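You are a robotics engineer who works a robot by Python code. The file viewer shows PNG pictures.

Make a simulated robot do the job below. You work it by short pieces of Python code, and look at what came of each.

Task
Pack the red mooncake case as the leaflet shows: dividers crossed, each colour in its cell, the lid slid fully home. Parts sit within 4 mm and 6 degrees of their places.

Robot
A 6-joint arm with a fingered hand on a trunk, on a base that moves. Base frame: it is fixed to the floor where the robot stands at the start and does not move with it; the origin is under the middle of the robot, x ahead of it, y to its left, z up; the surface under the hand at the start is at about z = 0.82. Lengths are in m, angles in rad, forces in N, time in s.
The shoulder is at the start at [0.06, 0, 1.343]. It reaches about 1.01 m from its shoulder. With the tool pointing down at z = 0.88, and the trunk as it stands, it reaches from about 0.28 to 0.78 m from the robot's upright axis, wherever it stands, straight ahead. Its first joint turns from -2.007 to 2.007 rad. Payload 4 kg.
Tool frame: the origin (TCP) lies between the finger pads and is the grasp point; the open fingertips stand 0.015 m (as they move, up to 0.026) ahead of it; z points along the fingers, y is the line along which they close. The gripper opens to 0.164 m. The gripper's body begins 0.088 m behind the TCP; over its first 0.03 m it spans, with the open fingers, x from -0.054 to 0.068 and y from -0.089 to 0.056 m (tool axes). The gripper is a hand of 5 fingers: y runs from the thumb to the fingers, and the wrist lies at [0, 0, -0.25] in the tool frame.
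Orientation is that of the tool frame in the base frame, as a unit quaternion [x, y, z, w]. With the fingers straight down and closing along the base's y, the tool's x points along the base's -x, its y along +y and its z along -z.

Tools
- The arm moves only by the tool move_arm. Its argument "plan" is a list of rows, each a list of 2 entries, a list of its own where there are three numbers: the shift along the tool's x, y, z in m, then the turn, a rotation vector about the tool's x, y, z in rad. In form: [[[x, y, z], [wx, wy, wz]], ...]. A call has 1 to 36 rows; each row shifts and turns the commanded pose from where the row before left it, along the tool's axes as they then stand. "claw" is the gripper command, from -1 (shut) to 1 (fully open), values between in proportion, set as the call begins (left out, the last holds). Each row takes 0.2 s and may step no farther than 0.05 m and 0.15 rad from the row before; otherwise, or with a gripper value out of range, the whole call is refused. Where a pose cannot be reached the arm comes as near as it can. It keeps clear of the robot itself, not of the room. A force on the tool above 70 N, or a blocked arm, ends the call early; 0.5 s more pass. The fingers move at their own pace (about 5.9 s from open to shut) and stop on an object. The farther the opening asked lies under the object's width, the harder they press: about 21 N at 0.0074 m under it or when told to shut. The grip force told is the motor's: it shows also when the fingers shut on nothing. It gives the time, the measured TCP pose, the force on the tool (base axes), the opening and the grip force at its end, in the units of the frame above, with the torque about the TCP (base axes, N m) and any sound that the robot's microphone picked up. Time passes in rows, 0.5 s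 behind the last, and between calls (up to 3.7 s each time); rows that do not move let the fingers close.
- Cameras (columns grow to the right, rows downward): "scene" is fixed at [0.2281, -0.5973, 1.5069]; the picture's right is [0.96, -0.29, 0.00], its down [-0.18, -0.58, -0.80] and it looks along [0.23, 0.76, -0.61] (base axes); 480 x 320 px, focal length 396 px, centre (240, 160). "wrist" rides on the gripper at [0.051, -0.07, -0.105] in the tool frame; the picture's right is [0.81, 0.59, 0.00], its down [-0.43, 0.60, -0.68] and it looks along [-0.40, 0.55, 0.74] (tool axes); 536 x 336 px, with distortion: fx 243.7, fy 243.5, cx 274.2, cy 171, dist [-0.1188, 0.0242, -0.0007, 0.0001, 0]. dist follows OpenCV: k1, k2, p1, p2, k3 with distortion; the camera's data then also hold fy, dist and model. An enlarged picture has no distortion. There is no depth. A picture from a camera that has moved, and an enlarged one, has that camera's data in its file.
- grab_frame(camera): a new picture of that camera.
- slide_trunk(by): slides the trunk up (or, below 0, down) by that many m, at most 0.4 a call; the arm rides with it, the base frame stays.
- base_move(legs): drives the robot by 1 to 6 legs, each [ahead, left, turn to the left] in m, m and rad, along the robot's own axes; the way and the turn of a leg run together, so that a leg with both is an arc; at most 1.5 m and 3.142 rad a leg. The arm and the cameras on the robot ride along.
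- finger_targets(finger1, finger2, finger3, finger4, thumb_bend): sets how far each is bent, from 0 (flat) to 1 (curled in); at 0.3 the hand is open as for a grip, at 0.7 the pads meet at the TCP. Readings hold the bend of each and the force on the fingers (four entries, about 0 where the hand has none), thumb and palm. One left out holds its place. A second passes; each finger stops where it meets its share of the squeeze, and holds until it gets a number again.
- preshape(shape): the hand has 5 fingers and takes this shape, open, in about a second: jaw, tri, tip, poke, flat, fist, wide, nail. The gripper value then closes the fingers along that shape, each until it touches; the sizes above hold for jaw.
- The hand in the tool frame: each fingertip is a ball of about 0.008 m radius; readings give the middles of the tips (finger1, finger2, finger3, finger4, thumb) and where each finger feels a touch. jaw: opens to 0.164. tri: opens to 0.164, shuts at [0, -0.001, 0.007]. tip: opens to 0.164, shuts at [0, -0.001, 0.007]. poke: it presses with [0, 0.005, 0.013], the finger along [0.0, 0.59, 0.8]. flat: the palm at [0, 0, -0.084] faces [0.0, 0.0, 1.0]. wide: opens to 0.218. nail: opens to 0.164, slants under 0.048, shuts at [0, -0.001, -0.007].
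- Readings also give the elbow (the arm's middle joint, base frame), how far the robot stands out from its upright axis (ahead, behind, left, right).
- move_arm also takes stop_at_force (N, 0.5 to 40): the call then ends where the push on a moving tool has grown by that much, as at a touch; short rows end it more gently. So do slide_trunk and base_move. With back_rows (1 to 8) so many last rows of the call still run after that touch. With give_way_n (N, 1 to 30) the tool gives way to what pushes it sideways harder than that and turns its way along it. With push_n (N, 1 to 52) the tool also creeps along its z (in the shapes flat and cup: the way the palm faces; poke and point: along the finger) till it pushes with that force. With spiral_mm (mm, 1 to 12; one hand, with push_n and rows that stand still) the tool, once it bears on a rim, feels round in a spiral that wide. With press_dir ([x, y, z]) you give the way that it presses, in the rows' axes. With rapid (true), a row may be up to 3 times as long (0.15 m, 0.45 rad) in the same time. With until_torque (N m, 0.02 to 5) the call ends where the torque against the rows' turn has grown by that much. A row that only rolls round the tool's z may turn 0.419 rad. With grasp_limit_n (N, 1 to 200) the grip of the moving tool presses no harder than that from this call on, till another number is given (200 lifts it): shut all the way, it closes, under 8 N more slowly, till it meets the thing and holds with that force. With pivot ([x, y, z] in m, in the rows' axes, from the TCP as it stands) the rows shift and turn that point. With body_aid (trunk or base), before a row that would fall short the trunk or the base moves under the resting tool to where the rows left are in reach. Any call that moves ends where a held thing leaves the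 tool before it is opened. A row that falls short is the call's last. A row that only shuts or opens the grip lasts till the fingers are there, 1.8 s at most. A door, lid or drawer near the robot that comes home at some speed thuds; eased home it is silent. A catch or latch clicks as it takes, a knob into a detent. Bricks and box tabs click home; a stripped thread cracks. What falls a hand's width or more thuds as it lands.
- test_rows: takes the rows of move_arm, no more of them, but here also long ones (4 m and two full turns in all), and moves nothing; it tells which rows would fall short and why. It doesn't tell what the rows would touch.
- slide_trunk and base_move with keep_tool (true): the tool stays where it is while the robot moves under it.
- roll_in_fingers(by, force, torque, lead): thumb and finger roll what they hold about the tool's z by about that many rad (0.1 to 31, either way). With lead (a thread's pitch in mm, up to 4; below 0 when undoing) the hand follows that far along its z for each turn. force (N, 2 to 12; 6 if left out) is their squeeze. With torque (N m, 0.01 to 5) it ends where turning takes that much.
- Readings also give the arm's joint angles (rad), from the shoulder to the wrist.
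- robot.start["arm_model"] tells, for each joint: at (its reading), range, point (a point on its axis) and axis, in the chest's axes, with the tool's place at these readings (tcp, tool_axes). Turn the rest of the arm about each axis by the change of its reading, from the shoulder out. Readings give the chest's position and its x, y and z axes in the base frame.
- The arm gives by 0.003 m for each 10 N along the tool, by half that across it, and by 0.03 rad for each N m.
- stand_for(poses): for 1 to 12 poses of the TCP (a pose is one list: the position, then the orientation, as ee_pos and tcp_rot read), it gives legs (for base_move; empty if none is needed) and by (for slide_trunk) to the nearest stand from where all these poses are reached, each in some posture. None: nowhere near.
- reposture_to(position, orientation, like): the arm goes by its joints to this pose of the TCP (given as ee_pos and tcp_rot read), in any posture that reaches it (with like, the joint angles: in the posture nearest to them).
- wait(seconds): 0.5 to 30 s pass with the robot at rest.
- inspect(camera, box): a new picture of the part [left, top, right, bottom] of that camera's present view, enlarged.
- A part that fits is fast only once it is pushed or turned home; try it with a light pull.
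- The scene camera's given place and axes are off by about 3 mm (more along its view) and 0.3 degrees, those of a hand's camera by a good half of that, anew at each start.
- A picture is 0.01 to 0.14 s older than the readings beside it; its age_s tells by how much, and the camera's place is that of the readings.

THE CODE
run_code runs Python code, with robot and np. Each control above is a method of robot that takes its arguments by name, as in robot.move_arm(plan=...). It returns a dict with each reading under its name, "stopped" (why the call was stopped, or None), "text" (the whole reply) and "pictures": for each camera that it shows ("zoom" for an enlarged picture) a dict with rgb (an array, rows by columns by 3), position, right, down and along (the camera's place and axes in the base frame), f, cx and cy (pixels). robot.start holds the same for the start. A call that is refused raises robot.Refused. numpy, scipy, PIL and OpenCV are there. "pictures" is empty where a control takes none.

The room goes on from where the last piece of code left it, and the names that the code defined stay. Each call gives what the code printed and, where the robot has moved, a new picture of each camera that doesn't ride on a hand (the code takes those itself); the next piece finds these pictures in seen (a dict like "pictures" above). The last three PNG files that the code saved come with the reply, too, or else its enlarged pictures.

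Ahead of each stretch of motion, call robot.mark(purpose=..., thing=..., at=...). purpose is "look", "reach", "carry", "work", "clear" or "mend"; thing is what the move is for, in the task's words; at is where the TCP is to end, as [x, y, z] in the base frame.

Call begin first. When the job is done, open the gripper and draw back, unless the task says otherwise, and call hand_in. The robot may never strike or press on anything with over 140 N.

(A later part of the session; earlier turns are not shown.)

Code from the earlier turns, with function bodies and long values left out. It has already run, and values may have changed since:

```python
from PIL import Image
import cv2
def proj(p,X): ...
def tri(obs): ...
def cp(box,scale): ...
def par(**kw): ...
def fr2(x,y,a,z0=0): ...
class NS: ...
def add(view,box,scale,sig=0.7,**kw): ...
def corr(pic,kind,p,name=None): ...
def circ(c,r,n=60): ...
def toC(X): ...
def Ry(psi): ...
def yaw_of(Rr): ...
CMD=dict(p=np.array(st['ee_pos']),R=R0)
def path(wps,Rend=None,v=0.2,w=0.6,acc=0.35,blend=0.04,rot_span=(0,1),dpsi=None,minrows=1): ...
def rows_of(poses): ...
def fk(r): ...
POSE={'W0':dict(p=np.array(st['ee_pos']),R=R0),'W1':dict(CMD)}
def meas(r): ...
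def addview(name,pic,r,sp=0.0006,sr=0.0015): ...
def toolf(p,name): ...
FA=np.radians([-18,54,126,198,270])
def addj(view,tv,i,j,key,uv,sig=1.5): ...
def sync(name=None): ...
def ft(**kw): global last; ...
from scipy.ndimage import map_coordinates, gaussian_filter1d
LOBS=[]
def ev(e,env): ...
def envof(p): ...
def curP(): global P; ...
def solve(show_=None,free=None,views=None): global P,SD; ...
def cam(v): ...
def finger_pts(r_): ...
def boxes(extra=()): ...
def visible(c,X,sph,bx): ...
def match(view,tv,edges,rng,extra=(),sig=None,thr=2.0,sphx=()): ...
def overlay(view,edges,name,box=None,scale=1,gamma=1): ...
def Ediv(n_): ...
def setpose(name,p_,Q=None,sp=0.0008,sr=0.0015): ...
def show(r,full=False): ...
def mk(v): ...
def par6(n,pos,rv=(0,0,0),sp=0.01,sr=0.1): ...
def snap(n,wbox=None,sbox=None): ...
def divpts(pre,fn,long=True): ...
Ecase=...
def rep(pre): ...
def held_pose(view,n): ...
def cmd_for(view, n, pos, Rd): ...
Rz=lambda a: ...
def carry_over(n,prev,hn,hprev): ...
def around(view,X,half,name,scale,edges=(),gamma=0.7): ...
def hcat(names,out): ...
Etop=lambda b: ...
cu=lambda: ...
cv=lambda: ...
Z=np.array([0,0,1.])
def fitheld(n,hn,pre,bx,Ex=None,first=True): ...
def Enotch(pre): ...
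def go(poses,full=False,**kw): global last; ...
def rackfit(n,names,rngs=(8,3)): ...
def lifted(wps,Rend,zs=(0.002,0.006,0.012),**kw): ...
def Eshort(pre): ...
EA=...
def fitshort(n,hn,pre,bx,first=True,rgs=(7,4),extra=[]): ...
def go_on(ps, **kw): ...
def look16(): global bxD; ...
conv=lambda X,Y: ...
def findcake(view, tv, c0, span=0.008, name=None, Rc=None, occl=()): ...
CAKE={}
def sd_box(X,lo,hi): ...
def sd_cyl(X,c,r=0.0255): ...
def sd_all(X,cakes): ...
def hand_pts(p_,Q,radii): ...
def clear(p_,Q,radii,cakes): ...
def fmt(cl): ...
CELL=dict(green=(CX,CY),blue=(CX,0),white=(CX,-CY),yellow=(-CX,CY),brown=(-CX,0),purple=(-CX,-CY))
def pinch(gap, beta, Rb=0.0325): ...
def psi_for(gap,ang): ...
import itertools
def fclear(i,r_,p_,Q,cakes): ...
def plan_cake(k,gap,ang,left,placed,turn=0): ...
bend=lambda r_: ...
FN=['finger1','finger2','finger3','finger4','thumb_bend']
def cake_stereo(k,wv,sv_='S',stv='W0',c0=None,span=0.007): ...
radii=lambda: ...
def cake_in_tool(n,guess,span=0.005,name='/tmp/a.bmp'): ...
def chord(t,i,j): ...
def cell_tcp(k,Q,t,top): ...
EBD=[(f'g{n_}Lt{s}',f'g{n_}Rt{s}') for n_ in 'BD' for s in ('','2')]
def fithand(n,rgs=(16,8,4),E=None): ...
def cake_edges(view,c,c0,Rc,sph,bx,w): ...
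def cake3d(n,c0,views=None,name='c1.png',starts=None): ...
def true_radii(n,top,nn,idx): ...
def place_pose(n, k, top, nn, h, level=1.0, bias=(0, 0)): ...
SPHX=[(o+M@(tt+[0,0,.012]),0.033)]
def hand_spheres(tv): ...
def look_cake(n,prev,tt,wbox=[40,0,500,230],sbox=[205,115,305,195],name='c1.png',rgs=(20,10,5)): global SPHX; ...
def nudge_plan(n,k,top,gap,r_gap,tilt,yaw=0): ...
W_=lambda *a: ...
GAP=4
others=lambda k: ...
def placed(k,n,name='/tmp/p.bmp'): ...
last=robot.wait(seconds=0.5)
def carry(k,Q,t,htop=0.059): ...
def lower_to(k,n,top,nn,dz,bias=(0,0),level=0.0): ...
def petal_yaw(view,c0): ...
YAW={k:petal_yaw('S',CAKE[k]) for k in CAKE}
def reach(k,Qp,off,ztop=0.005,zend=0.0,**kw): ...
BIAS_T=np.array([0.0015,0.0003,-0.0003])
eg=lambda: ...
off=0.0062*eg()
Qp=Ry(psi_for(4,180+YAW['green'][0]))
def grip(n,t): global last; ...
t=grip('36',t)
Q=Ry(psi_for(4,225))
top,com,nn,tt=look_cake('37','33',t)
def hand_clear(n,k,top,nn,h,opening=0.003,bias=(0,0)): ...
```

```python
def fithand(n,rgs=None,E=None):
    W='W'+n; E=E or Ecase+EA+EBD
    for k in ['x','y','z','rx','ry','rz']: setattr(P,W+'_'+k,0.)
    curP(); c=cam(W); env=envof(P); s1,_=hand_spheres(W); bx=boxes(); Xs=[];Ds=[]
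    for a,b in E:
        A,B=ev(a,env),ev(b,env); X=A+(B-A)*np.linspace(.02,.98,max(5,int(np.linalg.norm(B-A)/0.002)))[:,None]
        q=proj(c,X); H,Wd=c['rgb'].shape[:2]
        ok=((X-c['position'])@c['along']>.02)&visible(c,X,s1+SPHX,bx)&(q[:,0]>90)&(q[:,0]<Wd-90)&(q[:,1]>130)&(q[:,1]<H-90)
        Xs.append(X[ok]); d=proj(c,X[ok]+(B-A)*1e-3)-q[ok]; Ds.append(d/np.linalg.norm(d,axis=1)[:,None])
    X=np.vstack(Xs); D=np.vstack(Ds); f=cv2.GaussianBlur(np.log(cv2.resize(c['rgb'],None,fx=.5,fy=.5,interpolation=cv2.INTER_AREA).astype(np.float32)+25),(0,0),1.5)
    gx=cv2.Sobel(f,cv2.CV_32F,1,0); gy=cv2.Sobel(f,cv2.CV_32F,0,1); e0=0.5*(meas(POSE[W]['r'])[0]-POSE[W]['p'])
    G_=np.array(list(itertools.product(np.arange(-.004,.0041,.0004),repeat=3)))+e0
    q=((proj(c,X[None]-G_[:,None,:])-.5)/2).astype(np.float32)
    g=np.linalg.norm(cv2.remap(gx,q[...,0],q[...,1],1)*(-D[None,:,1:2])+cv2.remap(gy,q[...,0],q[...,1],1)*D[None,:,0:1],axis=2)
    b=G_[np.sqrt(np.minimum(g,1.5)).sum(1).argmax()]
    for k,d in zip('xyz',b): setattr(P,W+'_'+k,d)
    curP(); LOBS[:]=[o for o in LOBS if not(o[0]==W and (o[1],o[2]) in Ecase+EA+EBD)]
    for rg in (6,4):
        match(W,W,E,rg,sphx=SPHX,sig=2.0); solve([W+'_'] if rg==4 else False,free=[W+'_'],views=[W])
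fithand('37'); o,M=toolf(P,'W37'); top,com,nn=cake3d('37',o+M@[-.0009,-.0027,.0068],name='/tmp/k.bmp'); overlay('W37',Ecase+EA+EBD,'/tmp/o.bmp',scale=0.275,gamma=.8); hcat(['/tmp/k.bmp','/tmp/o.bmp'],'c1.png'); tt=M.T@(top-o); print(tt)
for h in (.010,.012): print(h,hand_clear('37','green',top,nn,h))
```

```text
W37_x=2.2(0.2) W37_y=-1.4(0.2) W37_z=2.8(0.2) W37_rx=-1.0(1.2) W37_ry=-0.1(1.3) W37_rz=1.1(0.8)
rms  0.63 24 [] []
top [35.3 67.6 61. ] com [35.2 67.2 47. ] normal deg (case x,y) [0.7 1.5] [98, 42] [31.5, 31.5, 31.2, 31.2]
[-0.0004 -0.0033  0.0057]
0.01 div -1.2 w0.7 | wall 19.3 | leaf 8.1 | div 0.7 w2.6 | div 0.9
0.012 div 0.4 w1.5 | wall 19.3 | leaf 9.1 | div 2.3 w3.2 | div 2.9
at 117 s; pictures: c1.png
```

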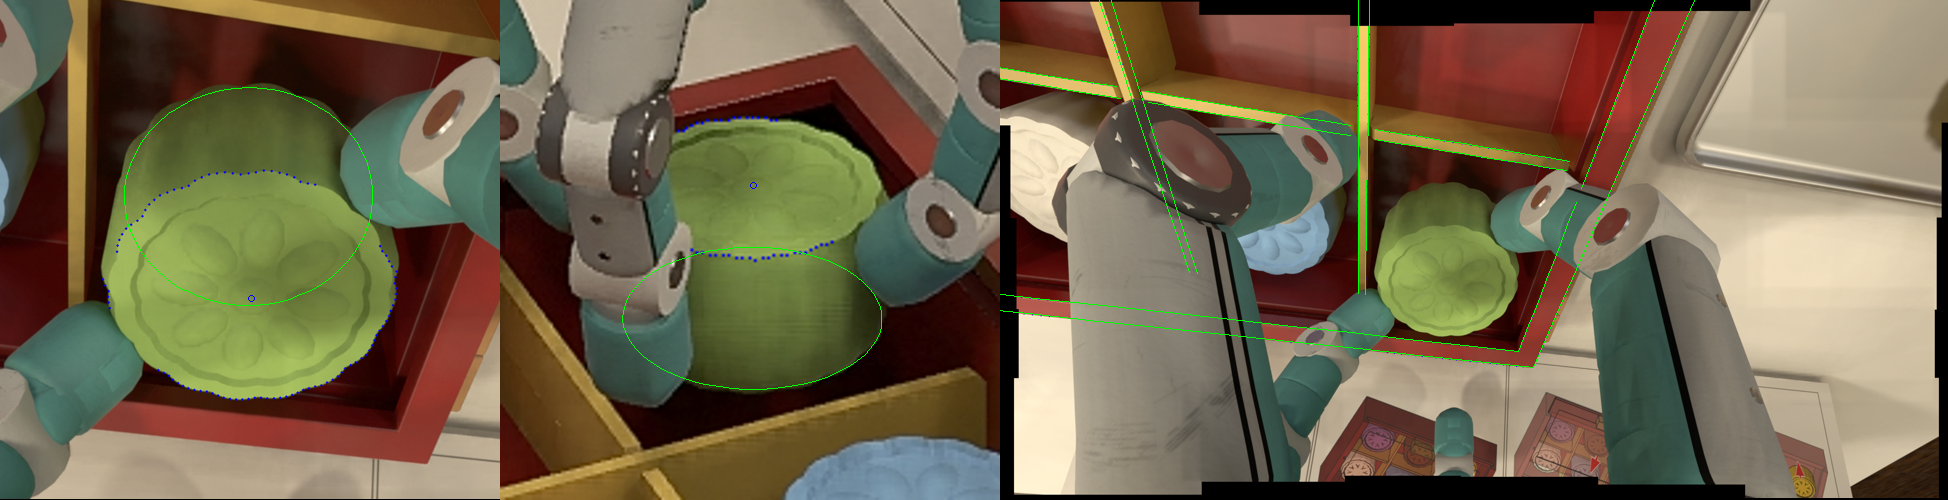

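```python
def release(k,n,prev,tt,ro=0.037):
    i,j=(GAP+1)%5,(GAP-1)%5
    robot.mark(purpose='clear',thing=k+' mooncake',at=(CMD['p']+0.05*Z).tolist())
    ft(**{FN[i]:bend(ro),FN[j]:bend(ro)})
    out=look_cake(n,prev,tt+[0,0,0.011]); print('FINAL error',(toC(out[1])[:2]-CELL[k])*1000); return out
r=lower_to('green','37',top,nn,0.0155,(0.0004,0.0004))
top,com,nn,tt=look_cake('38','37',tt)
land=toC(top-0.024*nn)[:2]-CELL['green']; hh=toC(top)[2]-0.0338; print('landing error',land*1000,hh)
if np.linalg.norm(land-0.0004)<0.0015 and hh<0.0135: top,com,nn,_=release('green','39','38',tt)
```

```text
release height 11.7
t 119.1 stop stopped in row 7: the force on the tool changed by as much as was asked; the commanded pose now lies on the row's line, as far along as the tool got pos [0.5098, 0.3019, 0.8752] err [ 0.6 -1.4 -0.5] rot err [ 3.8  5.  -3. ] F [0.6, -0.7, 1.2] T [0.01, 0.04, 0.04] gap 0.0419 grip 3.5
  bend [0.58, 0.41, 0.36, 0.58, 0.46] ff [4.1, 0.1, 0.0, 2.7, 0.0, 0.1] r,z [(31.9, 10.7), (66.6, 7.1), (78.3, 7.3), (31.5, 8.9), (58.8, 7.1)] {'touch': [[0.0243, -0.008, 0.0096], None, None, [-0.0241, -0.0076, 0.0083], None]}
cake in tool [-1.5 -2.4  7.6] along gap 2.4 across -1.5 r 23.41 138 case [35.9 70.3 47.3]
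W38_x=0.5(0.2) W38_y=-0.8(0.2) W38_z=-0.3(0.1) W38_rx=-1.8(1.3) W38_ry=-0.1(1.3) W38_rz=1.4(0.9)
rms  0.73 24 [] []
top [33.8 70.7 47.6] com [33.5 70.3 33.6] normal deg (case x,y) [1.3 1.7] [99, 52] [35.4, 35.2, 34.8, 34.5]
landing error [-1.41    0.8896] 0.013810345012615077
at 119 s; pictures: scene, c1.png
```

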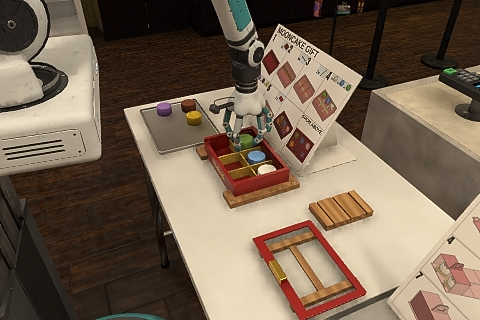

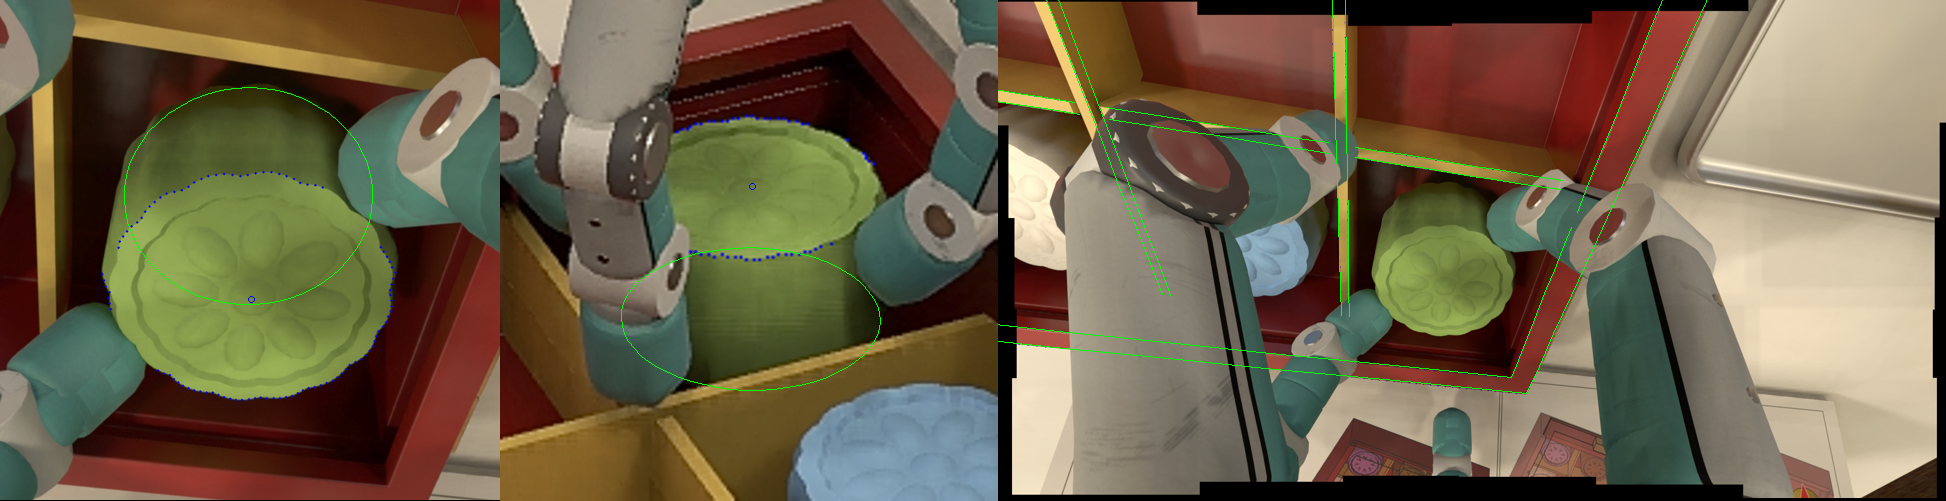

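```python
r=go([(CMD['p']+0.0014*cu()-0.0010*cv(),CMD['R'])])
top,com,nn,_=release('green','39','38',tt,0.036)
```

```text
t 119.6 stop None pos [0.5123, 0.3008, 0.8737] err [ 1.6 -1.6 -2. ] rot err [ 3.2  3.1 -3. ] F [-0.3, 0.2, 0.0] T [-0.02, 0.05, 0.0] gap 0.0425 grip 2.9
  bend [0.58, 0.41, 0.36, 0.58, 0.46] ff [2.7, 0.0, 0.0, 3.0, 0.0, 0.0] r,z [(31.9, 10.7), (66.6, 7.1), (78.3, 7.3), (31.5, 8.9), (58.8, 7.1)] {'touch': [[0.0246, -0.008, 0.0098], None, None, [-0.0234, -0.008, 0.0094], None]}
t 120.9 stop None pos [0.5123, 0.3004, 0.8742] err [ 1.6 -2.  -1.5] rot err [ 0.7  1.9 -4.9] F [-0.74, -0.04, 0.78] T [-0.02, -0.01, -0.05] gap 0.0425 grip 0.3
  bend [0.57, 0.41, 0.36, 0.57, 0.46] ff [0.1, 0.0, 0.0, 0.9, 0.1, 0.0] r,z [(33.3, 9.5), (66.6, 7.1), (78.3, 7.3), (31.5, 9.7), (58.8, 7.1)] {'touch': [None, None, None, [-0.0482, -0.0079, -0.0012], None]}
cake in tool [ 0.4 -6.5 18.9] along gap 6.5 across 0.4 r 23.41 152 case [32.6 67.9 34.1]
W39_x=1.2(0.2) W39_y=-1.8(0.2) W39_z=-0.5(0.2) W39_rx=-0.0(1.2) W39_ry=-0.8(1.3) W39_rz=1.0(0.8)
rms  0.33 22 [] []
top [32.9 67.5 34.2] com [33.  67.4 20.2] normal deg (case x,y) [-0.1  0.1] [102, 50] [34.4, 34.4, 34.4, 34.4]
FINAL error [-1.6828 -1.7143]
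at 121 s; pictures: scene, c1.png
```

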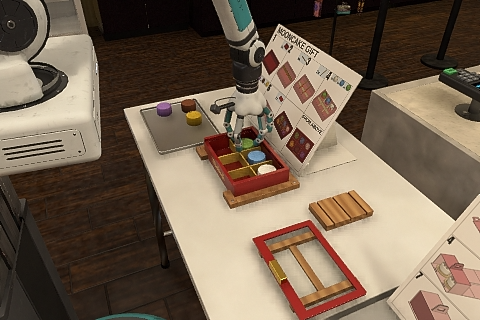

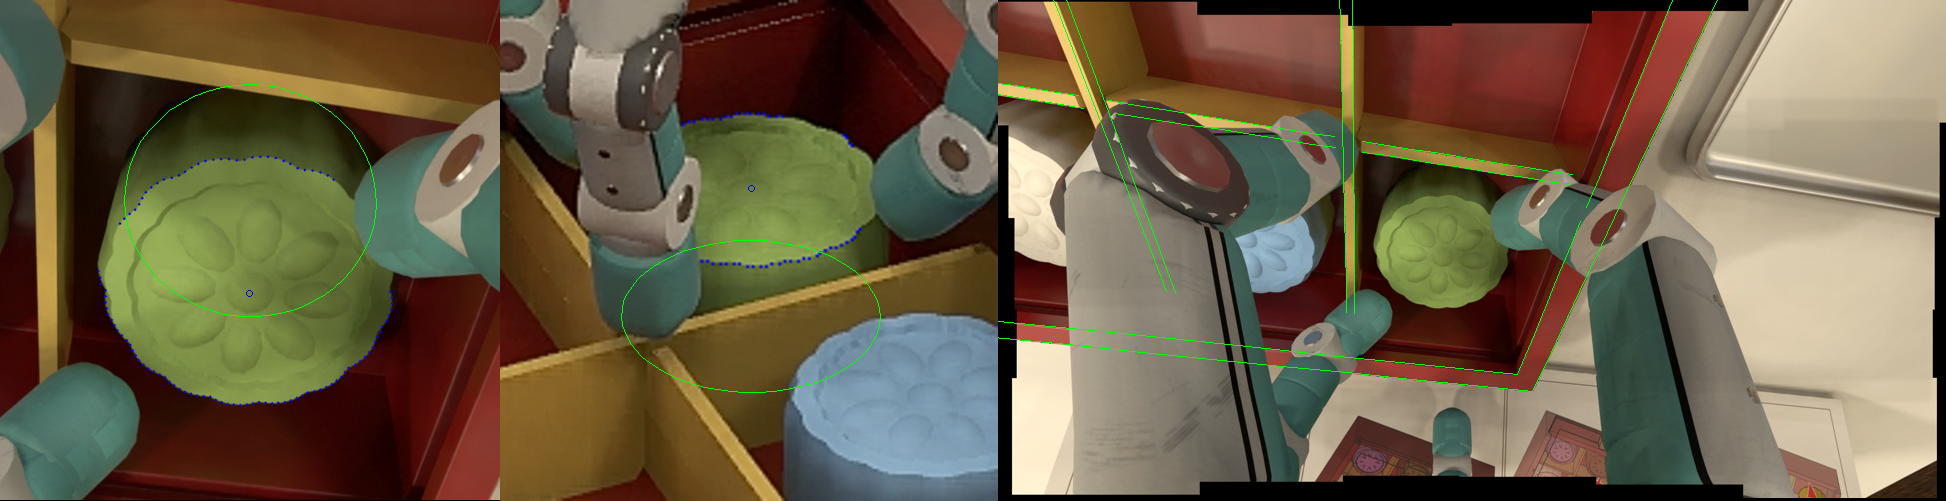

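```python
del CAKE['green']
RADN=[0.060,0.041,0.058,0.041,0.060]; NEAR=[('purple',49,0.007),('brown',0,0.010),('yellow',-49,0.007)]
left=list(CAKE)
for k,ang,o_ in NEAR:
    left.remove(k); off=o_*np.array([np.cos(FA[2]),np.sin(FA[2]),0])+[0,0,.005]
    for d in (-45,0,45):
        Qp=Ry(psi_for(2,ang+d+YAW[k][0])); print(k,d,round(np.degrees(yaw_of(Qp))),fmt(clear(CAKE[k]-Qp.apply(off),Qp,RADN,[toC(CAKE[j]) for j in left])))
    Q=Ry(psi_for(2,ang)); rad=list(RADN); rad[1]=rad[3]=0.034; off[:2]*=(o_-.0015)/o_
    print('   place',fmt(clear(cell_tcp(k,Q,off-[0,0,.002],0.046),Q,rad,[])))
```

```text
purple -45 -41 cake 21.6 | cake 21.6 | cake -0.2 | cake 21.6 | cake 21.6 | cake 71.4
purple 0 4 cake 21.6 | cake 21.6 | cake 21.6 | cake 11.8 | cake 21.6 | cake 70.0
purple 45 49 cake 21.6 | cake 21.6 | cake 21.6 | cake 12.7 | cake 16.3 | cake 67.6
   place wall 12.2 | wall 3.1 w3.1 | div 0.2 | div 1.9 w4.1 | wall 14.1 | wall 47.7
brown -45 -94 cake 21.6 | cake 21.6 | cake 21.6 | cake 21.6 | cake 21.6 | cake 72.8
brown 0 -49 cake 21.6 | cake 21.6 | cake 21.6 | cake 10.2 | cake 21.6 | cake 69.4
brown 45 -4 cake 21.6 | cake 21.6 | cake 21.6 | cake 21.6 | cake -10.0 | cake 66.3
   place wall 7.2 w7.2 | div 0.3 | div 7.6 | div 0.3 | wall 7.2 w7.2 | wall 58.4
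yellow -45 -152 cake 21.6 | cake 21.6 | cake 21.6 | cake 21.6 | cake 21.6 | cake 86.6
yellow 0 -107 cake 21.6 | cake 21.6 | cake 21.6 | cake 21.6 | cake 21.6 | cake 86.6
yellow 45 -62 cake 21.6 | cake 21.6 | cake 21.6 | cake 21.6 | cake 21.6 | cake 86.6
   place wall 14.1 | div 1.9 w4.1 | div 0.2 | wall 3.1 w3.1 | wall 12.2 | wall 47.7
at 121 s; pictures: none, as the robot has not moved
```

```python
GAP=2; RADN=[0.061,0.040,0.060,0.040,0.061]
off=0.0072*eg(); Qp=Ry(psi_for(2,49+YAW['purple'][0]))
def reach(k,Qp,off,ztop=0.005,zend=0.0,**kw):
    g=CAKE[k]-Qp.apply(off+[0,0,ztop]); p0=CMD['p'].copy()
    robot.mark(purpose='reach',thing=k+' mooncake',at=g.tolist()); g=g-BIAS_T
    ps=path([p0+0.055*Z,np.r_[g[:2],p0[2]+0.05],g+(zend or 0.012)*Z],Qp,v=0.17,w=0.68,acc=0.25,blend=[0.018,0.03],rot_span=(0.13,0.82),**kw)
    if not zend: ps=ps[:-1]+[(g+d*Z,Qp) for d in (0.010,0.0055,0.002,0.0)]
    m=[min(min(c.values()) for c in clear(q+BIAS_T,Q_,radii(),others(''))) for q,Q_ in ps]; print(np.round(np.array(m)*1000)); assert min(m[1:])>0.002
    return go(ps)
r=reach('purple',Qp,off,zend=0.022)
r=ft(**{n_:bend(x) for n_,x in zip(FN,RADN)})
snap('40',[190,40,370,200],None); t=cake_in_tool('40',off+[0,0,.027])
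d=CMD['R'].apply(t-off-[0,0,0.005]); print(d); assert np.linalg.norm(d[:2])<0.005 and abs(d[2]+.022)<.003
r=go(path([CMD['p']+d*[1,1,.5],CMD['p']+d],v=0.03,acc=0.06,blend=.005))
snap('41',[190,70,370,200],None); t=cake_in_tool('41',off+[0,0,.005]); Image.open('/tmp/a.bmp').save('c1.png')
```

```text
[ 4.  9. 29. 38. 37. 37. 42. 59. 60. 58. 58. 57. 54. 32. 17. 13.]
t 124.5 stop None pos [0.3111, 0.5767, 0.8796] err [ 3.  -0.5 -1.5] rot err [-2.2  3.9 -4.7] F [-0.3, 0.0, 0.0] T [0.0, 0.0, 0.02] gap 0.0425 grip 0.0
  bend [0.56, 0.41, 0.36, 0.56, 0.46] ff [0.1, 0.0, 0.0, 0.1, 0.0, 0.0] r,z [(37.1, 7.4), (66.6, 7.1), (78.3, 7.3), (36.7, 6.6), (58.8, 7.1)] {}
t 125.8 stop None pos [0.3112, 0.5767, 0.88] err [ 3.1 -0.5 -1.1] rot err [-2.2  3.9 -4.7] F [-0.08, -0.04, 0.01] T [-0.05, -0.01, -0.01] gap 0.0533 grip 0.1
  bend [0.48, 0.53, 0.42, 0.54, 0.44] ff [0.0, 0.1, 0.0, 0.1, 0.0, 0.0] r,z [(53.9, 7.4), (43.9, 6.8), (64.2, 7.7), (41.4, 7.2), (61.2, 6.7)] {}
cake in tool [-3.6  6.3 26.2] along gap 7.2 across -0.8 r 23.47 182 case [-127.   377.    32.7]
[-0.0007  0.0004 -0.0212]
t 127.4 stop None pos [0.3093, 0.5762, 0.8578] err [ 1.9 -1.4 -2.1] rot err [-2.2  3.9 -4.7] F [-1.5, 0.8, -0.3] T [-0.01, 0.0, 0.0] gap 0.057 grip 0.0
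  bend [0.44, 0.54, 0.44, 0.54, 0.44] ff [0.0, 0.0, 0.0, 0.0, 0.0, 0.0] r,z [(61.1, 5.9), (41.2, 6.4), (61.5, 5.1), (41.4, 7.2), (61.2, 6.7)] {}
cake in tool [-6.1  6.3  4.7] along gap 8.7 across 1.2 r 23.45 188 case [-125.1  377.5   33. ]
at 127 s; pictures: scene, c1.png
```

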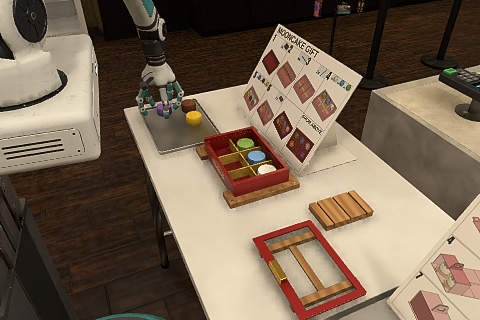

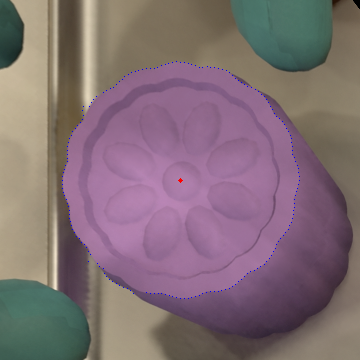

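```python
cw_=CMD['p']+CMD['R'].apply(t); Qn=Rz(np.radians(-22.5))*CMD['R']; off=0.007*eg()
g=cw_-Qn.apply(off+[0,0,t[2]]); print(fmt(clear(g+BIAS_T,Qn,radii(),others('purple'))))
r=go(path([g],Qn,v=0.1,w=0.7,acc=0.4))
snap('42',[190,70,370,200],None); t=cake_in_tool('42',off+[0,0,.005])
assert 0.0045<t@eg()<0.0085
t=grip('43',t)
Q=Ry(psi_for(2,49)); r=carry('purple',Q,t,0.058)
top,com,nn,tt=look_cake('44','39',t); chord(tt,1,3)
for h in (.010,.012): print(h,hand_clear('44','purple',top,nn,h,0.002,(-.001,-.001)))
hcat(['/tmp/brown.bmp','/tmp/yellow.bmp'],'c2.png')
```

```text
cake 22.4 | cake 22.4 | cake 16.3 | cake 22.4 | cake 22.4 | cake 71.1
t 129.0 stop None pos [0.3096, 0.5811, 0.8594] err [ 2.3  0.9 -0.5] rot err [ 2.6  3.6 -1.2] F [-0.6, -0.3, 0.2] T [0.01, -0.02, 0.0] gap 0.0571 grip 0.0
  bend [0.44, 0.54, 0.44, 0.54, 0.44] ff [0.0, 0.0, 0.0, 0.0, 0.0, 0.1] r,z [(61.1, 5.9), (41.2, 6.4), (61.5, 5.1), (41.4, 7.2), (61.2, 6.7)] {}
cake in tool [-4.6  5.   5.5] along gap 6.8 across 0.8 r 23.43 185 case [-124.9  376.7   32.2]
t 130.3 stop None pos [0.3092, 0.5814, 0.8592] err [ 1.9  1.2 -0.7] rot err [ 2.6  3.6 -1.2] F [0.15, -0.07, -0.13] T [0.05, 0.0, 0.01] gap 0.0571 grip 1.6
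  bend [0.44, 0.58, 0.44, 0.57, 0.44] ff [0.1, 1.4, 0.0, 1.2, 0.0, 0.1] r,z [(61.1, 5.9), (31.9, 8.9), (61.5, 5.1), (33.3, 9.0), (61.2, 6.7)] {'touch': [None, [0.0158, 0.0199, 0.0087], None, [-0.0249, -0.0071, 0.0089], None]}
t 130.8 stop None pos [0.3092, 0.5815, 0.8599] err [1.9 1.3 0. ] rot err [ 4.6  3.3 -1.5] F [0.33, 0.15, 0.91] T [0.08, -0.02, 0.03] gap 0.0571 grip 1.9
  bend [0.44, 0.58, 0.44, 0.57, 0.44] ff [0.1, 2.4, 0.1, 2.2, 0.0, 0.0] r,z [(61.1, 5.9), (29.9, 10.3), (61.5, 5.1), (32.7, 9.5), (61.2, 6.7)] {'touch': [None, [0.0145, 0.0204, 0.0101], None, [-0.0247, -0.0067, 0.0103], None]}
cake in tool [-4.1  4.9  6.6] along gap 6.4 across 0.4 r 23.43 142 case [-125.4  376.8   31.2]
ball dist 0.0312166155521557 0.028945784944307006 angles -148.48812692181878 41.77489270879588 beta 5.131509815307325
25 finger 7.8 cake [ 4.  6. 10. 14. 27. 37. 49. 51. 44. 42. 42. 48. 59. 32. 18. 18. 18. 30. 30. 30. 30. 17.  8.  7.  7.]
t 136.2 stop None pos [0.4534, 0.1451, 0.8852] err [ 1.4 -1.6 -1.8] rot err [-0.   2.   3.2] F [0.4, 0.3, 0.3] T [-0.02, 0.01, 0.03] gap 0.0571 grip 2.2
  bend [0.44, 0.58, 0.44, 0.57, 0.44] ff [0.1, 1.9, 0.0, 2.0, 0.0, 0.0] r,z [(61.1, 5.9), (29.9, 10.3), (61.5, 5.1), (32.7, 9.5), (61.2, 6.7)] {'touch': [None, [0.0142, 0.02, 0.0106], None, [-0.0243, -0.0063, 0.0102], None]}
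cake in tool [-2.8  2.5  4.1] along gap 3.7 across 0.8 r 23.5 146 case [-36.5 -73.3  59.9]
W44_x=1.7(0.2) W44_y=-1.2(0.2) W44_z=-1.1(0.3) W44_rx=-0.7(1.3) W44_ry=-0.6(1.4) W44_rz=2.0(1.0)
rms  0.79 32 [] []
top [-34.7 -71.   56.6] com [-34.1 -70.6  42.6] normal deg (case x,y) [-2.4 -1.5] [99, 68] [40.5, 40.5, 40.5, 40.5]
ball dist 0.029030081882593824 0.031222079054495436 angles 42.67690204444995 -149.33977292153148 beta 6.0083374829907115
0.01 wall 16.0 | wall 0.9 w0.9 | div 2.0 | wall 2.1 w2.1 | wall 17.1
0.012 wall 16.2 | wall 1.5 w1.5 | div 4.0 | wall 2.6 w2.6 | wall 17.1
at 136 s; pictures: scene, c1.png, c2.png
```

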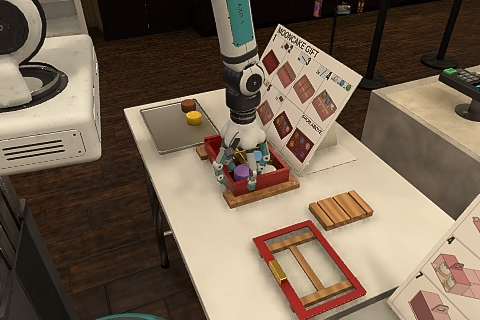

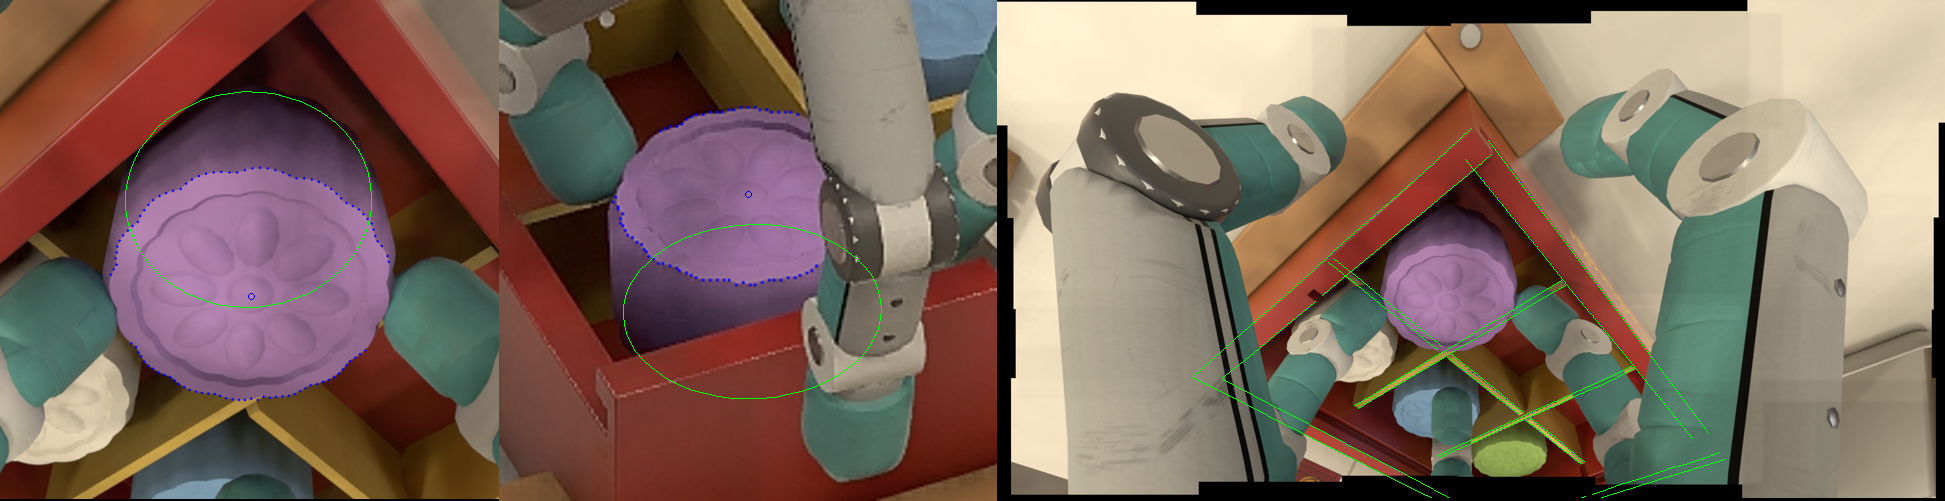

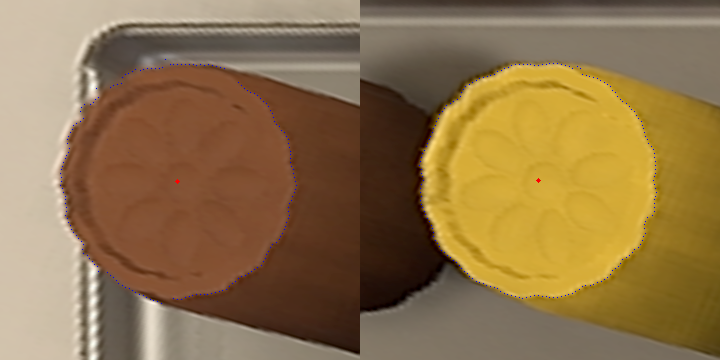

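```python
def finish_cake(k,n1,n0,n2,top,nn,tt,h,bias,ro=0.036):
    dz=toC(top)[2]-0.0338-h
    lower_to(k,n0,top,nn,dz,bias)
    top,com,nn,tt=look_cake(n1,n0,tt)
    land=toC(top-0.026*nn)[:2]-CELL[k]; hh=toC(top)[2]-0.0338; print('landing error',land*1000,'height',hh)
    if np.linalg.norm(land-bias)<0.0016 and hh<0.016: return release(k,n2,n1,tt,ro)
    return top,com,nn,tt
top,com,nn,tt=finish_cake('purple','45','44','46',top,nn,tt,0.011,(-0.0003,-0.0005))
```

```text
release height 11.1
t 137.8 stop None pos [0.452, 0.1454, 0.8737] err [ 1.5 -1.7 -1.5] rot err [-0.   2.   3.2] F [0.4, 0.1, -0.9] T [-0.01, 0.01, -0.02] gap 0.0571 grip 2.2
  bend [0.44, 0.58, 0.44, 0.57, 0.44] ff [0.0, 1.8, 0.1, 2.0, 0.1, 0.0] r,z [(61.1, 5.9), (29.9, 10.3), (61.5, 5.1), (32.7, 9.5), (61.2, 6.7)] {'touch': [None, [0.0139, 0.0193, 0.0108], None, [-0.0254, -0.0065, 0.0102], None]}
cake in tool [-3.   2.7  4.4] along gap 3.9 across 0.8 r 23.52 148 case [-37.3 -72.3  47.6]
W45_x=2.8(0.2) W45_y=-0.6(0.1) W45_z=-1.3(0.4) W45_rx=-1.2(1.3) W45_ry=-0.2(1.4) W45_rz=3.3(1.1)
rms  0.74 28 [] []
top [-34.9 -69.7  44. ] com [-34.3 -69.2  30. ] normal deg (case x,y) [-2.4 -2. ] [100, 51] [36.5, 36.5, 36.5, 36.5]
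landing error [0.8536 0.3384] height 0.01018071629677536
t 139.1 stop None pos [0.4518, 0.1452, 0.8739] err [ 1.3 -1.9 -1.3] rot err [-0.   2.   3.2] F [-0.14, 0.0, -0.29] T [0.01, -0.02, 0.0] gap 0.0571 grip 0.1
  bend [0.44, 0.55, 0.44, 0.55, 0.44] ff [0.0, 0.0, 0.0, 0.0, 0.0, 0.1] r,z [(61.1, 5.9), (38.5, 7.6), (61.5, 5.1), (38.2, 8.1), (61.2, 6.7)] {}
cake in tool [-5.7  5.7 18. ] along gap 8.0 across 1.3 r 23.46 192 case [-33.8 -69.3  33.9]
W46_x=2.6(0.2) W46_y=-0.5(0.1) W46_z=-1.6(0.3) W46_rx=0.1(1.2) W46_ry=-0.3(1.4) W46_rz=2.6(1.1)
rms  0.95 30 [] []
top [-33.6 -68.8  33.6] com [-33.5 -68.9  19.6] normal deg (case x,y) [-0.2  0.4] [128, 59] [45.2, 45.2, 45.2, 45.2]
FINAL error [1.135  0.2637]
at 139 s; pictures: scene, c1.png
```

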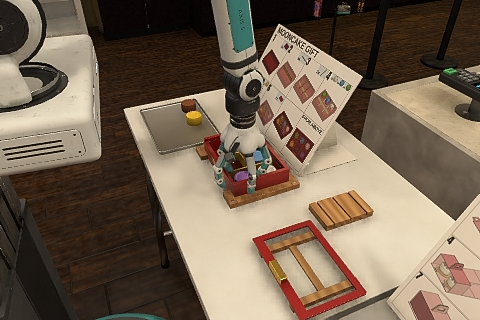

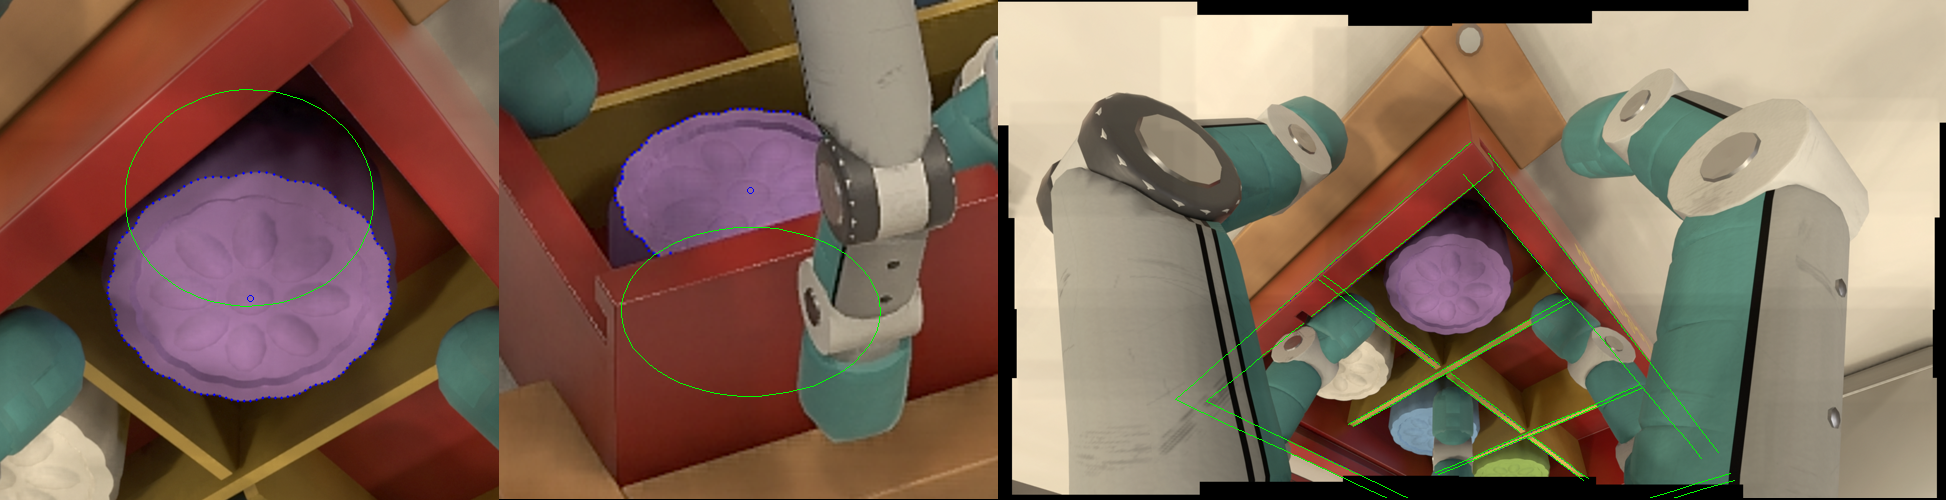

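```python
del CAKE['purple']; BIAS_T=np.array([0.002,0.0,-0.001]); BIAS=np.array([0.0017,-0.0005,-0.0008])
off=0.0078*eg(); Qp=Ry(psi_for(2,-43-1.5)); Q=Ry(psi_for(2,-43))
rad=radii(); rad[1]=rad[3]=0.034; print(fmt(clear(cell_tcp('brown',Q,0.0065*eg()+[0,0,.004],0.044),Q,rad,[])))
r=reach('brown',Qp,off,ztop=0.0053)
snap('47',[190,70,370,200],None); t=cake_in_tool('47',off+[0,0,.005]); Image.open('/tmp/a.bmp').save('c1.png')
def trim(n,t,off,lo,hi):
    e=t-off-[0,0,.0053]
    if not(lo<t@eg()<hi) or np.linalg.norm(e[:2])>0.003 or abs(e[2])>0.0013:
        go([(CMD['p']+CMD['R'].apply(e)*0.85,CMD['R'])]); snap(n,[190,70,370,200],None); t=cake_in_tool(n,off+[0,0,.005])
    return t
t=trim('47b',t,off,0.006,0.009)
t=grip('48',t)
r=carry('brown',Q,t,0.058)
top,com,nn,tt=look_cake('49','46',t); chord(tt,1,3)
for h in (.009,.011): print(h,hand_clear('49','brown',top,nn,h,0.003))
```

```text
wall 8.3 | div 2.9 | div -0.6 | div 1.8 w5.0 | wall 15.6 | wall 58.2
[ 2.  8. 26. 37. 43. 48. 40. 35. 35. 37. 34. 38. 51. 57. 57. 57. 56. 56. 44. 23. 11.  6.  4.  3.  3.]
t 144.6 stop None pos [0.3889, 0.5865, 0.8585] err [ 1.5 -1.  -1.6] rot err [ 4.2 -1.5  5.1] F [-0.5, 0.2, -0.2] T [0.03, -0.02, -0.01] gap 0.0571 grip 0.0
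  bend [0.44, 0.56, 0.44, 0.56, 0.44] ff [0.1, 0.0, 0.0, 0.0, 0.0, 0.1] r,z [(61.1, 5.9), (36.7, 6.4), (61.5, 5.1), (36.1, 6.7), (61.2, 6.7)] {}
cake in tool [-5.1  8.3  4.3] along gap 9.7 across -0.7 r 23.46 165 case [-43.3 365.4  33.6]
t 145.2 stop None pos [0.3896, 0.5859, 0.8594] err [ 0.5 -1.1 -1.6] rot err [ 2.8 -2.9  5.1] F [0.2, -0.3, 0.0] T [0.02, 0.02, -0.02] gap 0.0571 grip 0.3
  bend [0.44, 0.56, 0.44, 0.56, 0.44] ff [0.0, 0.1, 0.1, 0.0, 0.0, 0.0] r,z [(61.1, 5.9), (36.7, 6.4), (61.5, 5.1), (36.1, 6.7), (61.2, 6.7)] {}
cake in tool [-4.5  6.9  5.4] along gap 8.2 across -0.4 r 23.43 165 case [-43.  365.5  33.4]
t 146.4 stop None pos [0.3899, 0.5859, 0.8599] err [ 0.8 -1.1 -1.1] rot err [ 4.2 -4.3  5.1] F [0.62, -0.05, 0.63] T [-0.01, -0.06, 0.04] gap 0.0571 grip 1.6
  bend [0.44, 0.58, 0.44, 0.57, 0.44] ff [0.0, 1.7, 0.1, 1.5, 0.0, 0.0] r,z [(61.1, 5.9), (31.9, 8.5), (61.5, 5.1), (33.0, 9.6), (61.2, 6.7)] {'touch': [None, [0.0141, 0.0216, 0.0096], None, [-0.0244, -0.0069, 0.0094], None]}
t 146.9 stop None pos [0.3897, 0.5859, 0.8595] err [ 0.6 -1.1 -1.5] rot err [ 2.8 -2.9  5.1] F [0.25, 0.31, 2.09] T [-0.02, 0.02, 0.01] gap 0.0571 grip 2.2
  bend [0.44, 0.58, 0.44, 0.57, 0.44] ff [0.1, 2.2, 0.1, 1.8, 0.1, 0.1] r,z [(61.1, 5.9), (31.0, 9.9), (61.5, 5.1), (33.0, 9.6), (61.2, 6.7)] {'touch': [None, [0.0141, 0.021, 0.0107], None, [-0.025, -0.0076, 0.0099], None]}
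cake in tool [-4.3  6.   5.9] along gap 7.4 across -0.1 r 23.44 137 case [-43.8 365.8  32.9]
ball dist 0.03183530621435801 0.02936099856975037 angles -147.43706988275576 41.266538938199304 beta 4.351804410477499
22 finger 10.8 cake [ 6.  8. 12. 16. 29. 39. 47. 43. 43. 43. 43. 51. 45. 23. 20. 20. 27. 32. 26.  8.  6.  6.]
t 151.8 stop None pos [0.4436, 0.2236, 0.8849] err [ 2.6 -1.9 -2. ] rot err [1.4 7.1 5.7] F [-0.2, -0.5, -1.0] T [0.02, -0.01, 0.03] gap 0.0571 grip 1.1
  bend [0.44, 0.58, 0.44, 0.57, 0.44] ff [0.0, 1.6, 0.0, 1.6, 0.1, 0.1] r,z [(61.1, 5.9), (31.0, 9.9), (61.5, 5.1), (32.8, 9.7), (61.2, 6.7)] {'touch': [None, [0.0148, 0.0208, 0.0107], None, [-0.0255, -0.0075, 0.0092], None]}
cake in tool [-4.4  4.6  5.7] along gap 6.3 across 0.9 r 23.45 146 case [-35.7  -0.8  57.1]
W49_x=2.9(0.2) W49_y=-1.8(0.2) W49_z=-2.0(0.2) W49_rx=1.6(1.3) W49_ry=0.1(1.2) W49_rz=0.3(0.9)
rms  1.07 32 [] []
top [-35.2  -1.3  56.8] com [-35.1  -1.5  42.8] normal deg (case x,y) [-0.2  0.9] [99, 68] [34.2, 34.1, 34.1, 33.9]
ball dist 0.03058772234406943 0.03050940717853534 angles 43.10848686888946 -150.55748080173336 beta 6.832983835311396
0.009 wall 8.8 | div 0.9 | div -0.6 | div -0.2 w4.6 | wall 15.0
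0.011 wall 9.0 | div 2.2 | div 1.4 | div 1.3 w5.1 | wall 15.0
at 152 s; pictures: scene, c1.png
```

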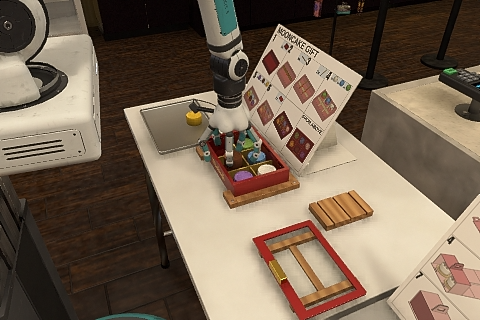

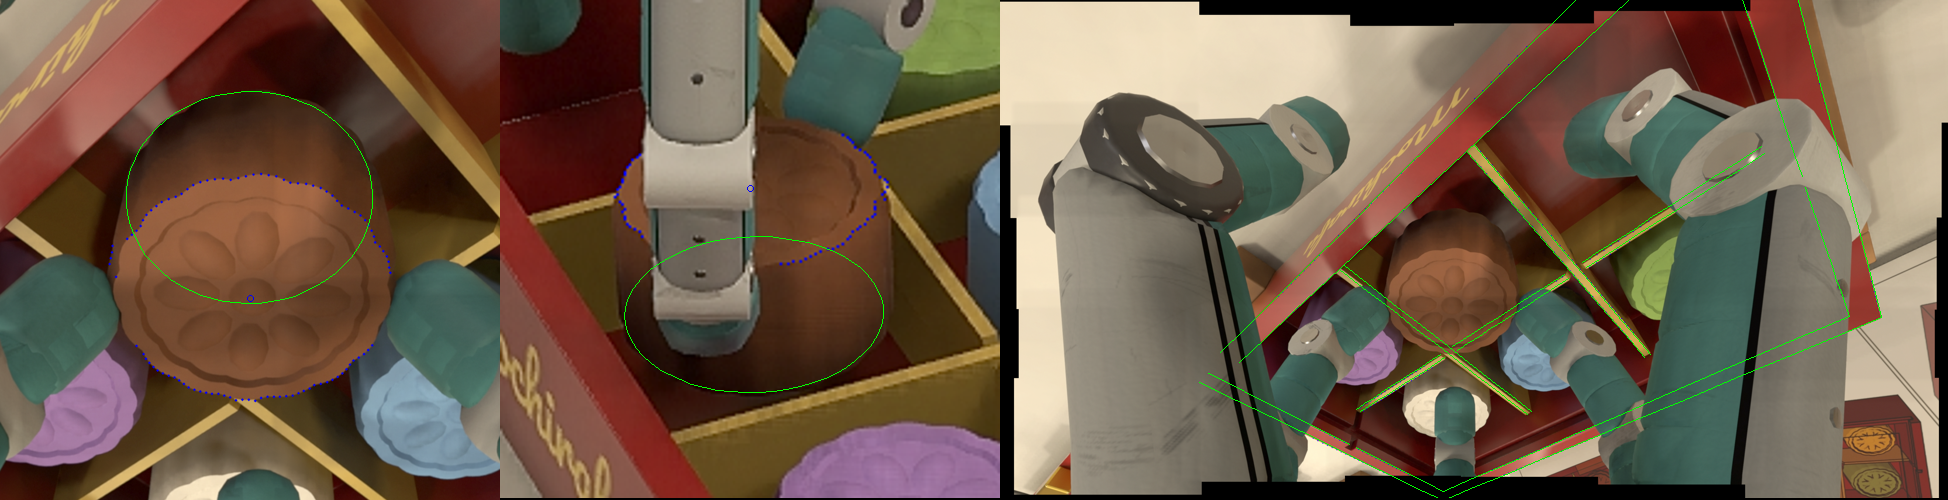

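```python
top,com,nn,tt=finish_cake('brown','50','49','51',top,nn,tt,0.0108,(-0.0005,0.0005),0.038)
```

```text
release height 10.8
t 153.3 stop None pos [0.4411, 0.2272, 0.8729] err [ 0.5 -0.5 -1.8] rot err [1.4 7.1 5.7] F [-0.6, 0.6, -0.1] T [0.0, 0.0, 0.01] gap 0.0571 grip 1.1
  bend [0.44, 0.58, 0.44, 0.57, 0.44] ff [0.0, 1.5, 0.0, 1.6, 0.0, 0.1] r,z [(61.1, 5.9), (31.0, 9.9), (61.5, 5.1), (32.8, 9.7), (61.2, 6.7)] {'touch': [None, [0.0134, 0.0213, 0.0099], None, [-0.0241, -0.0086, 0.0095], None]}
cake in tool [-4.6  4.8  6. ] along gap 6.6 across 0.9 r 23.45 142 case [-36.4   1.3  44.6]
W50_x=2.0(0.1) W50_y=-1.0(0.2) W50_z=-3.7(0.2) W50_rx=-0.7(1.2) W50_ry=-0.3(1.3) W50_rz=1.9(0.9)
rms  0.91 26 [] []
top [-36.7   2.5  44.5] com [-36.8   2.5  30.5] normal deg (case x,y) [0.7 0.4] [101, 69] [35.4, 35.2, 35.0, 34.8]
landing error [-2.322  2.372] height 0.010718325840064213
at 153 s; pictures: scene, c1.png
```

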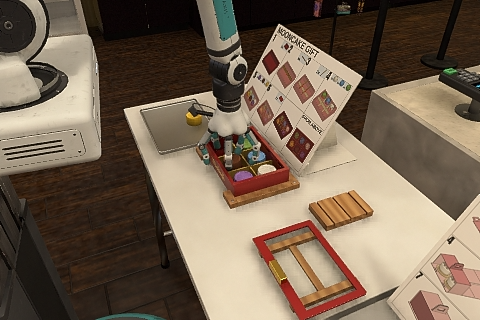

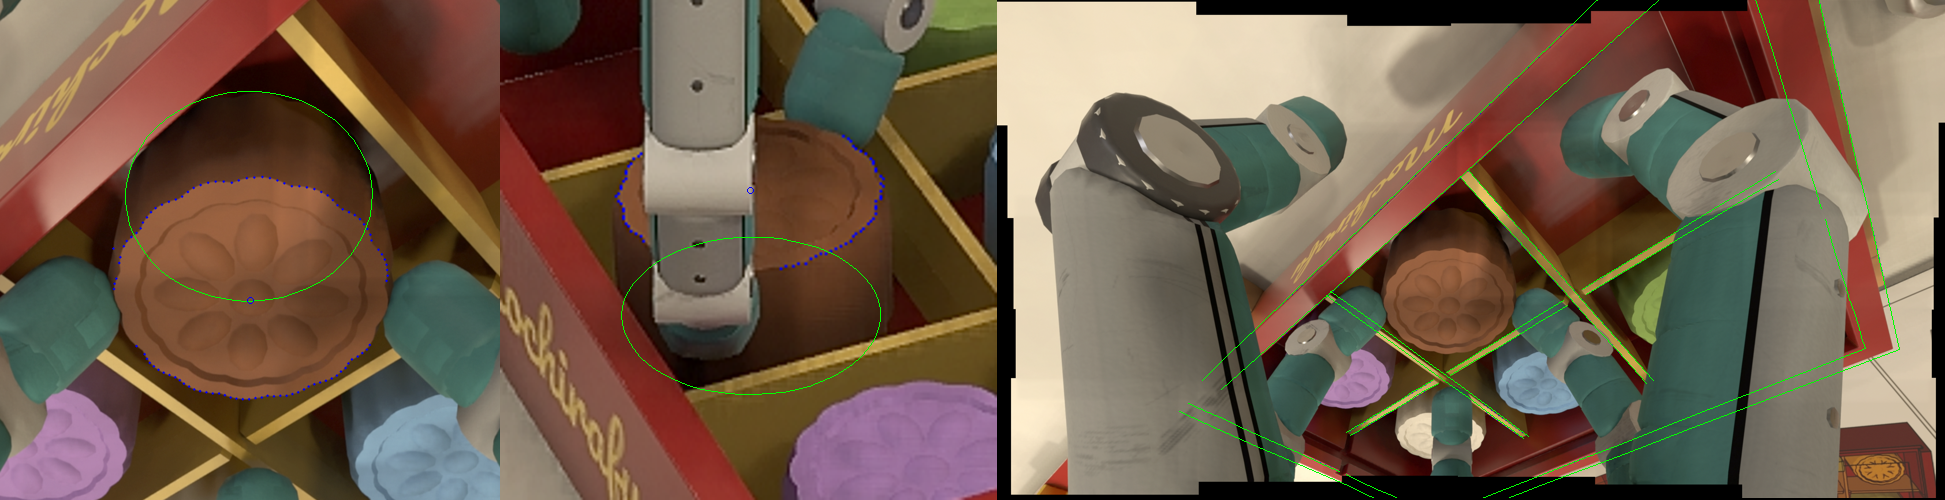

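```python
def trim_release(k,n0,n1,n2,top,nn,tt,bias,ro,gain=0.7):
    land=toC(top-0.026*nn)[:2]-CELL[k]; d=(np.array(bias)-land)*gain
    go([(CMD['p']+d[0]*cu()+d[1]*cv(),CMD['R'])])
    top,com,nn,tt=look_cake(n1,n0,tt); land=toC(top-0.026*nn)[:2]-CELL[k]; print('landing error',land*1000)
    if np.linalg.norm(land-bias)<0.0016: return release(k,n2,n1,tt,ro)
    return top,com,nn,tt
top,com,nn,tt=trim_release('brown','50','50b','51',top,nn,tt,(-0.0005,0.0005),0.039)
```

```text
t 153.8 stop None pos [0.4436, 0.2265, 0.8729] err [ 1.6 -0.  -1.8] rot err [1.4 7.1 5.7] F [-0.2, 0.3, -1.2] T [-0.01, 0.0, 0.01] gap 0.0571 grip 2.1
  bend [0.44, 0.58, 0.44, 0.57, 0.44] ff [0.0, 1.6, 0.0, 1.7, 0.0, 0.0] r,z [(61.1, 5.9), (31.0, 9.9), (61.5, 5.1), (32.8, 9.7), (61.2, 6.7)] {'touch': [None, [0.0143, 0.0207, 0.0096], None, [-0.0252, -0.0083, 0.0094], None]}
cake in tool [-3.9  4.3  4.8] along gap 5.7 across 0.6 r 23.45 147 case [-35.5   1.4  45. ]
W50b_x=1.4(0.1) W50b_y=-0.8(0.2) W50b_z=-1.6(0.2) W50b_rx=2.2(1.3) W50b_ry=0.5(1.2) W50b_rz=0.3(0.9)
rms  0.96 22 [] []
top [-35.2   0.9  44.7] com [-35.    0.7  30.7] normal deg (case x,y) [-0.7  1.2] [102, 68] [37.3, 37.3, 37.3, 37.2]
landing error [-0.2242  0.4155]
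t 155.1 stop None pos [0.4435, 0.2267, 0.8732] err [ 1.5  0.2 -1.5] rot err [1.4 7.1 5.7] F [-0.2, 0.16, 0.01] T [0.01, 0.0, -0.02] gap 0.0571 grip 0.0
  bend [0.44, 0.54, 0.44, 0.54, 0.44] ff [0.1, 0.0, 0.1, 0.0, 0.0, 0.0] r,z [(61.1, 5.9), (40.6, 7.8), (61.5, 5.1), (41.1, 7.0), (61.2, 6.7)] {}
cake in tool [-6.6  6.8 17.5] along gap 9.4 across 1.3 r 23.45 187 case [-33.7  -1.3  33.4]
W51_x=2.0(0.1) W51_y=-0.9(0.2) W51_z=-3.1(0.2) W51_rx=0.0(1.1) W51_ry=0.6(1.2) W51_rz=2.0(0.9)
rms  0.76 30 [] []
top [-34.1  -0.4  34.3] com [-34.5  -0.3  20.3] normal deg (case x,y) [ 1.7 -0.6] [128, 77] [47.3, 47.1, 46.6, 46.6]
FINAL error [ 0.1367 -0.2772]
at 155 s; pictures: scene, c1.png
```

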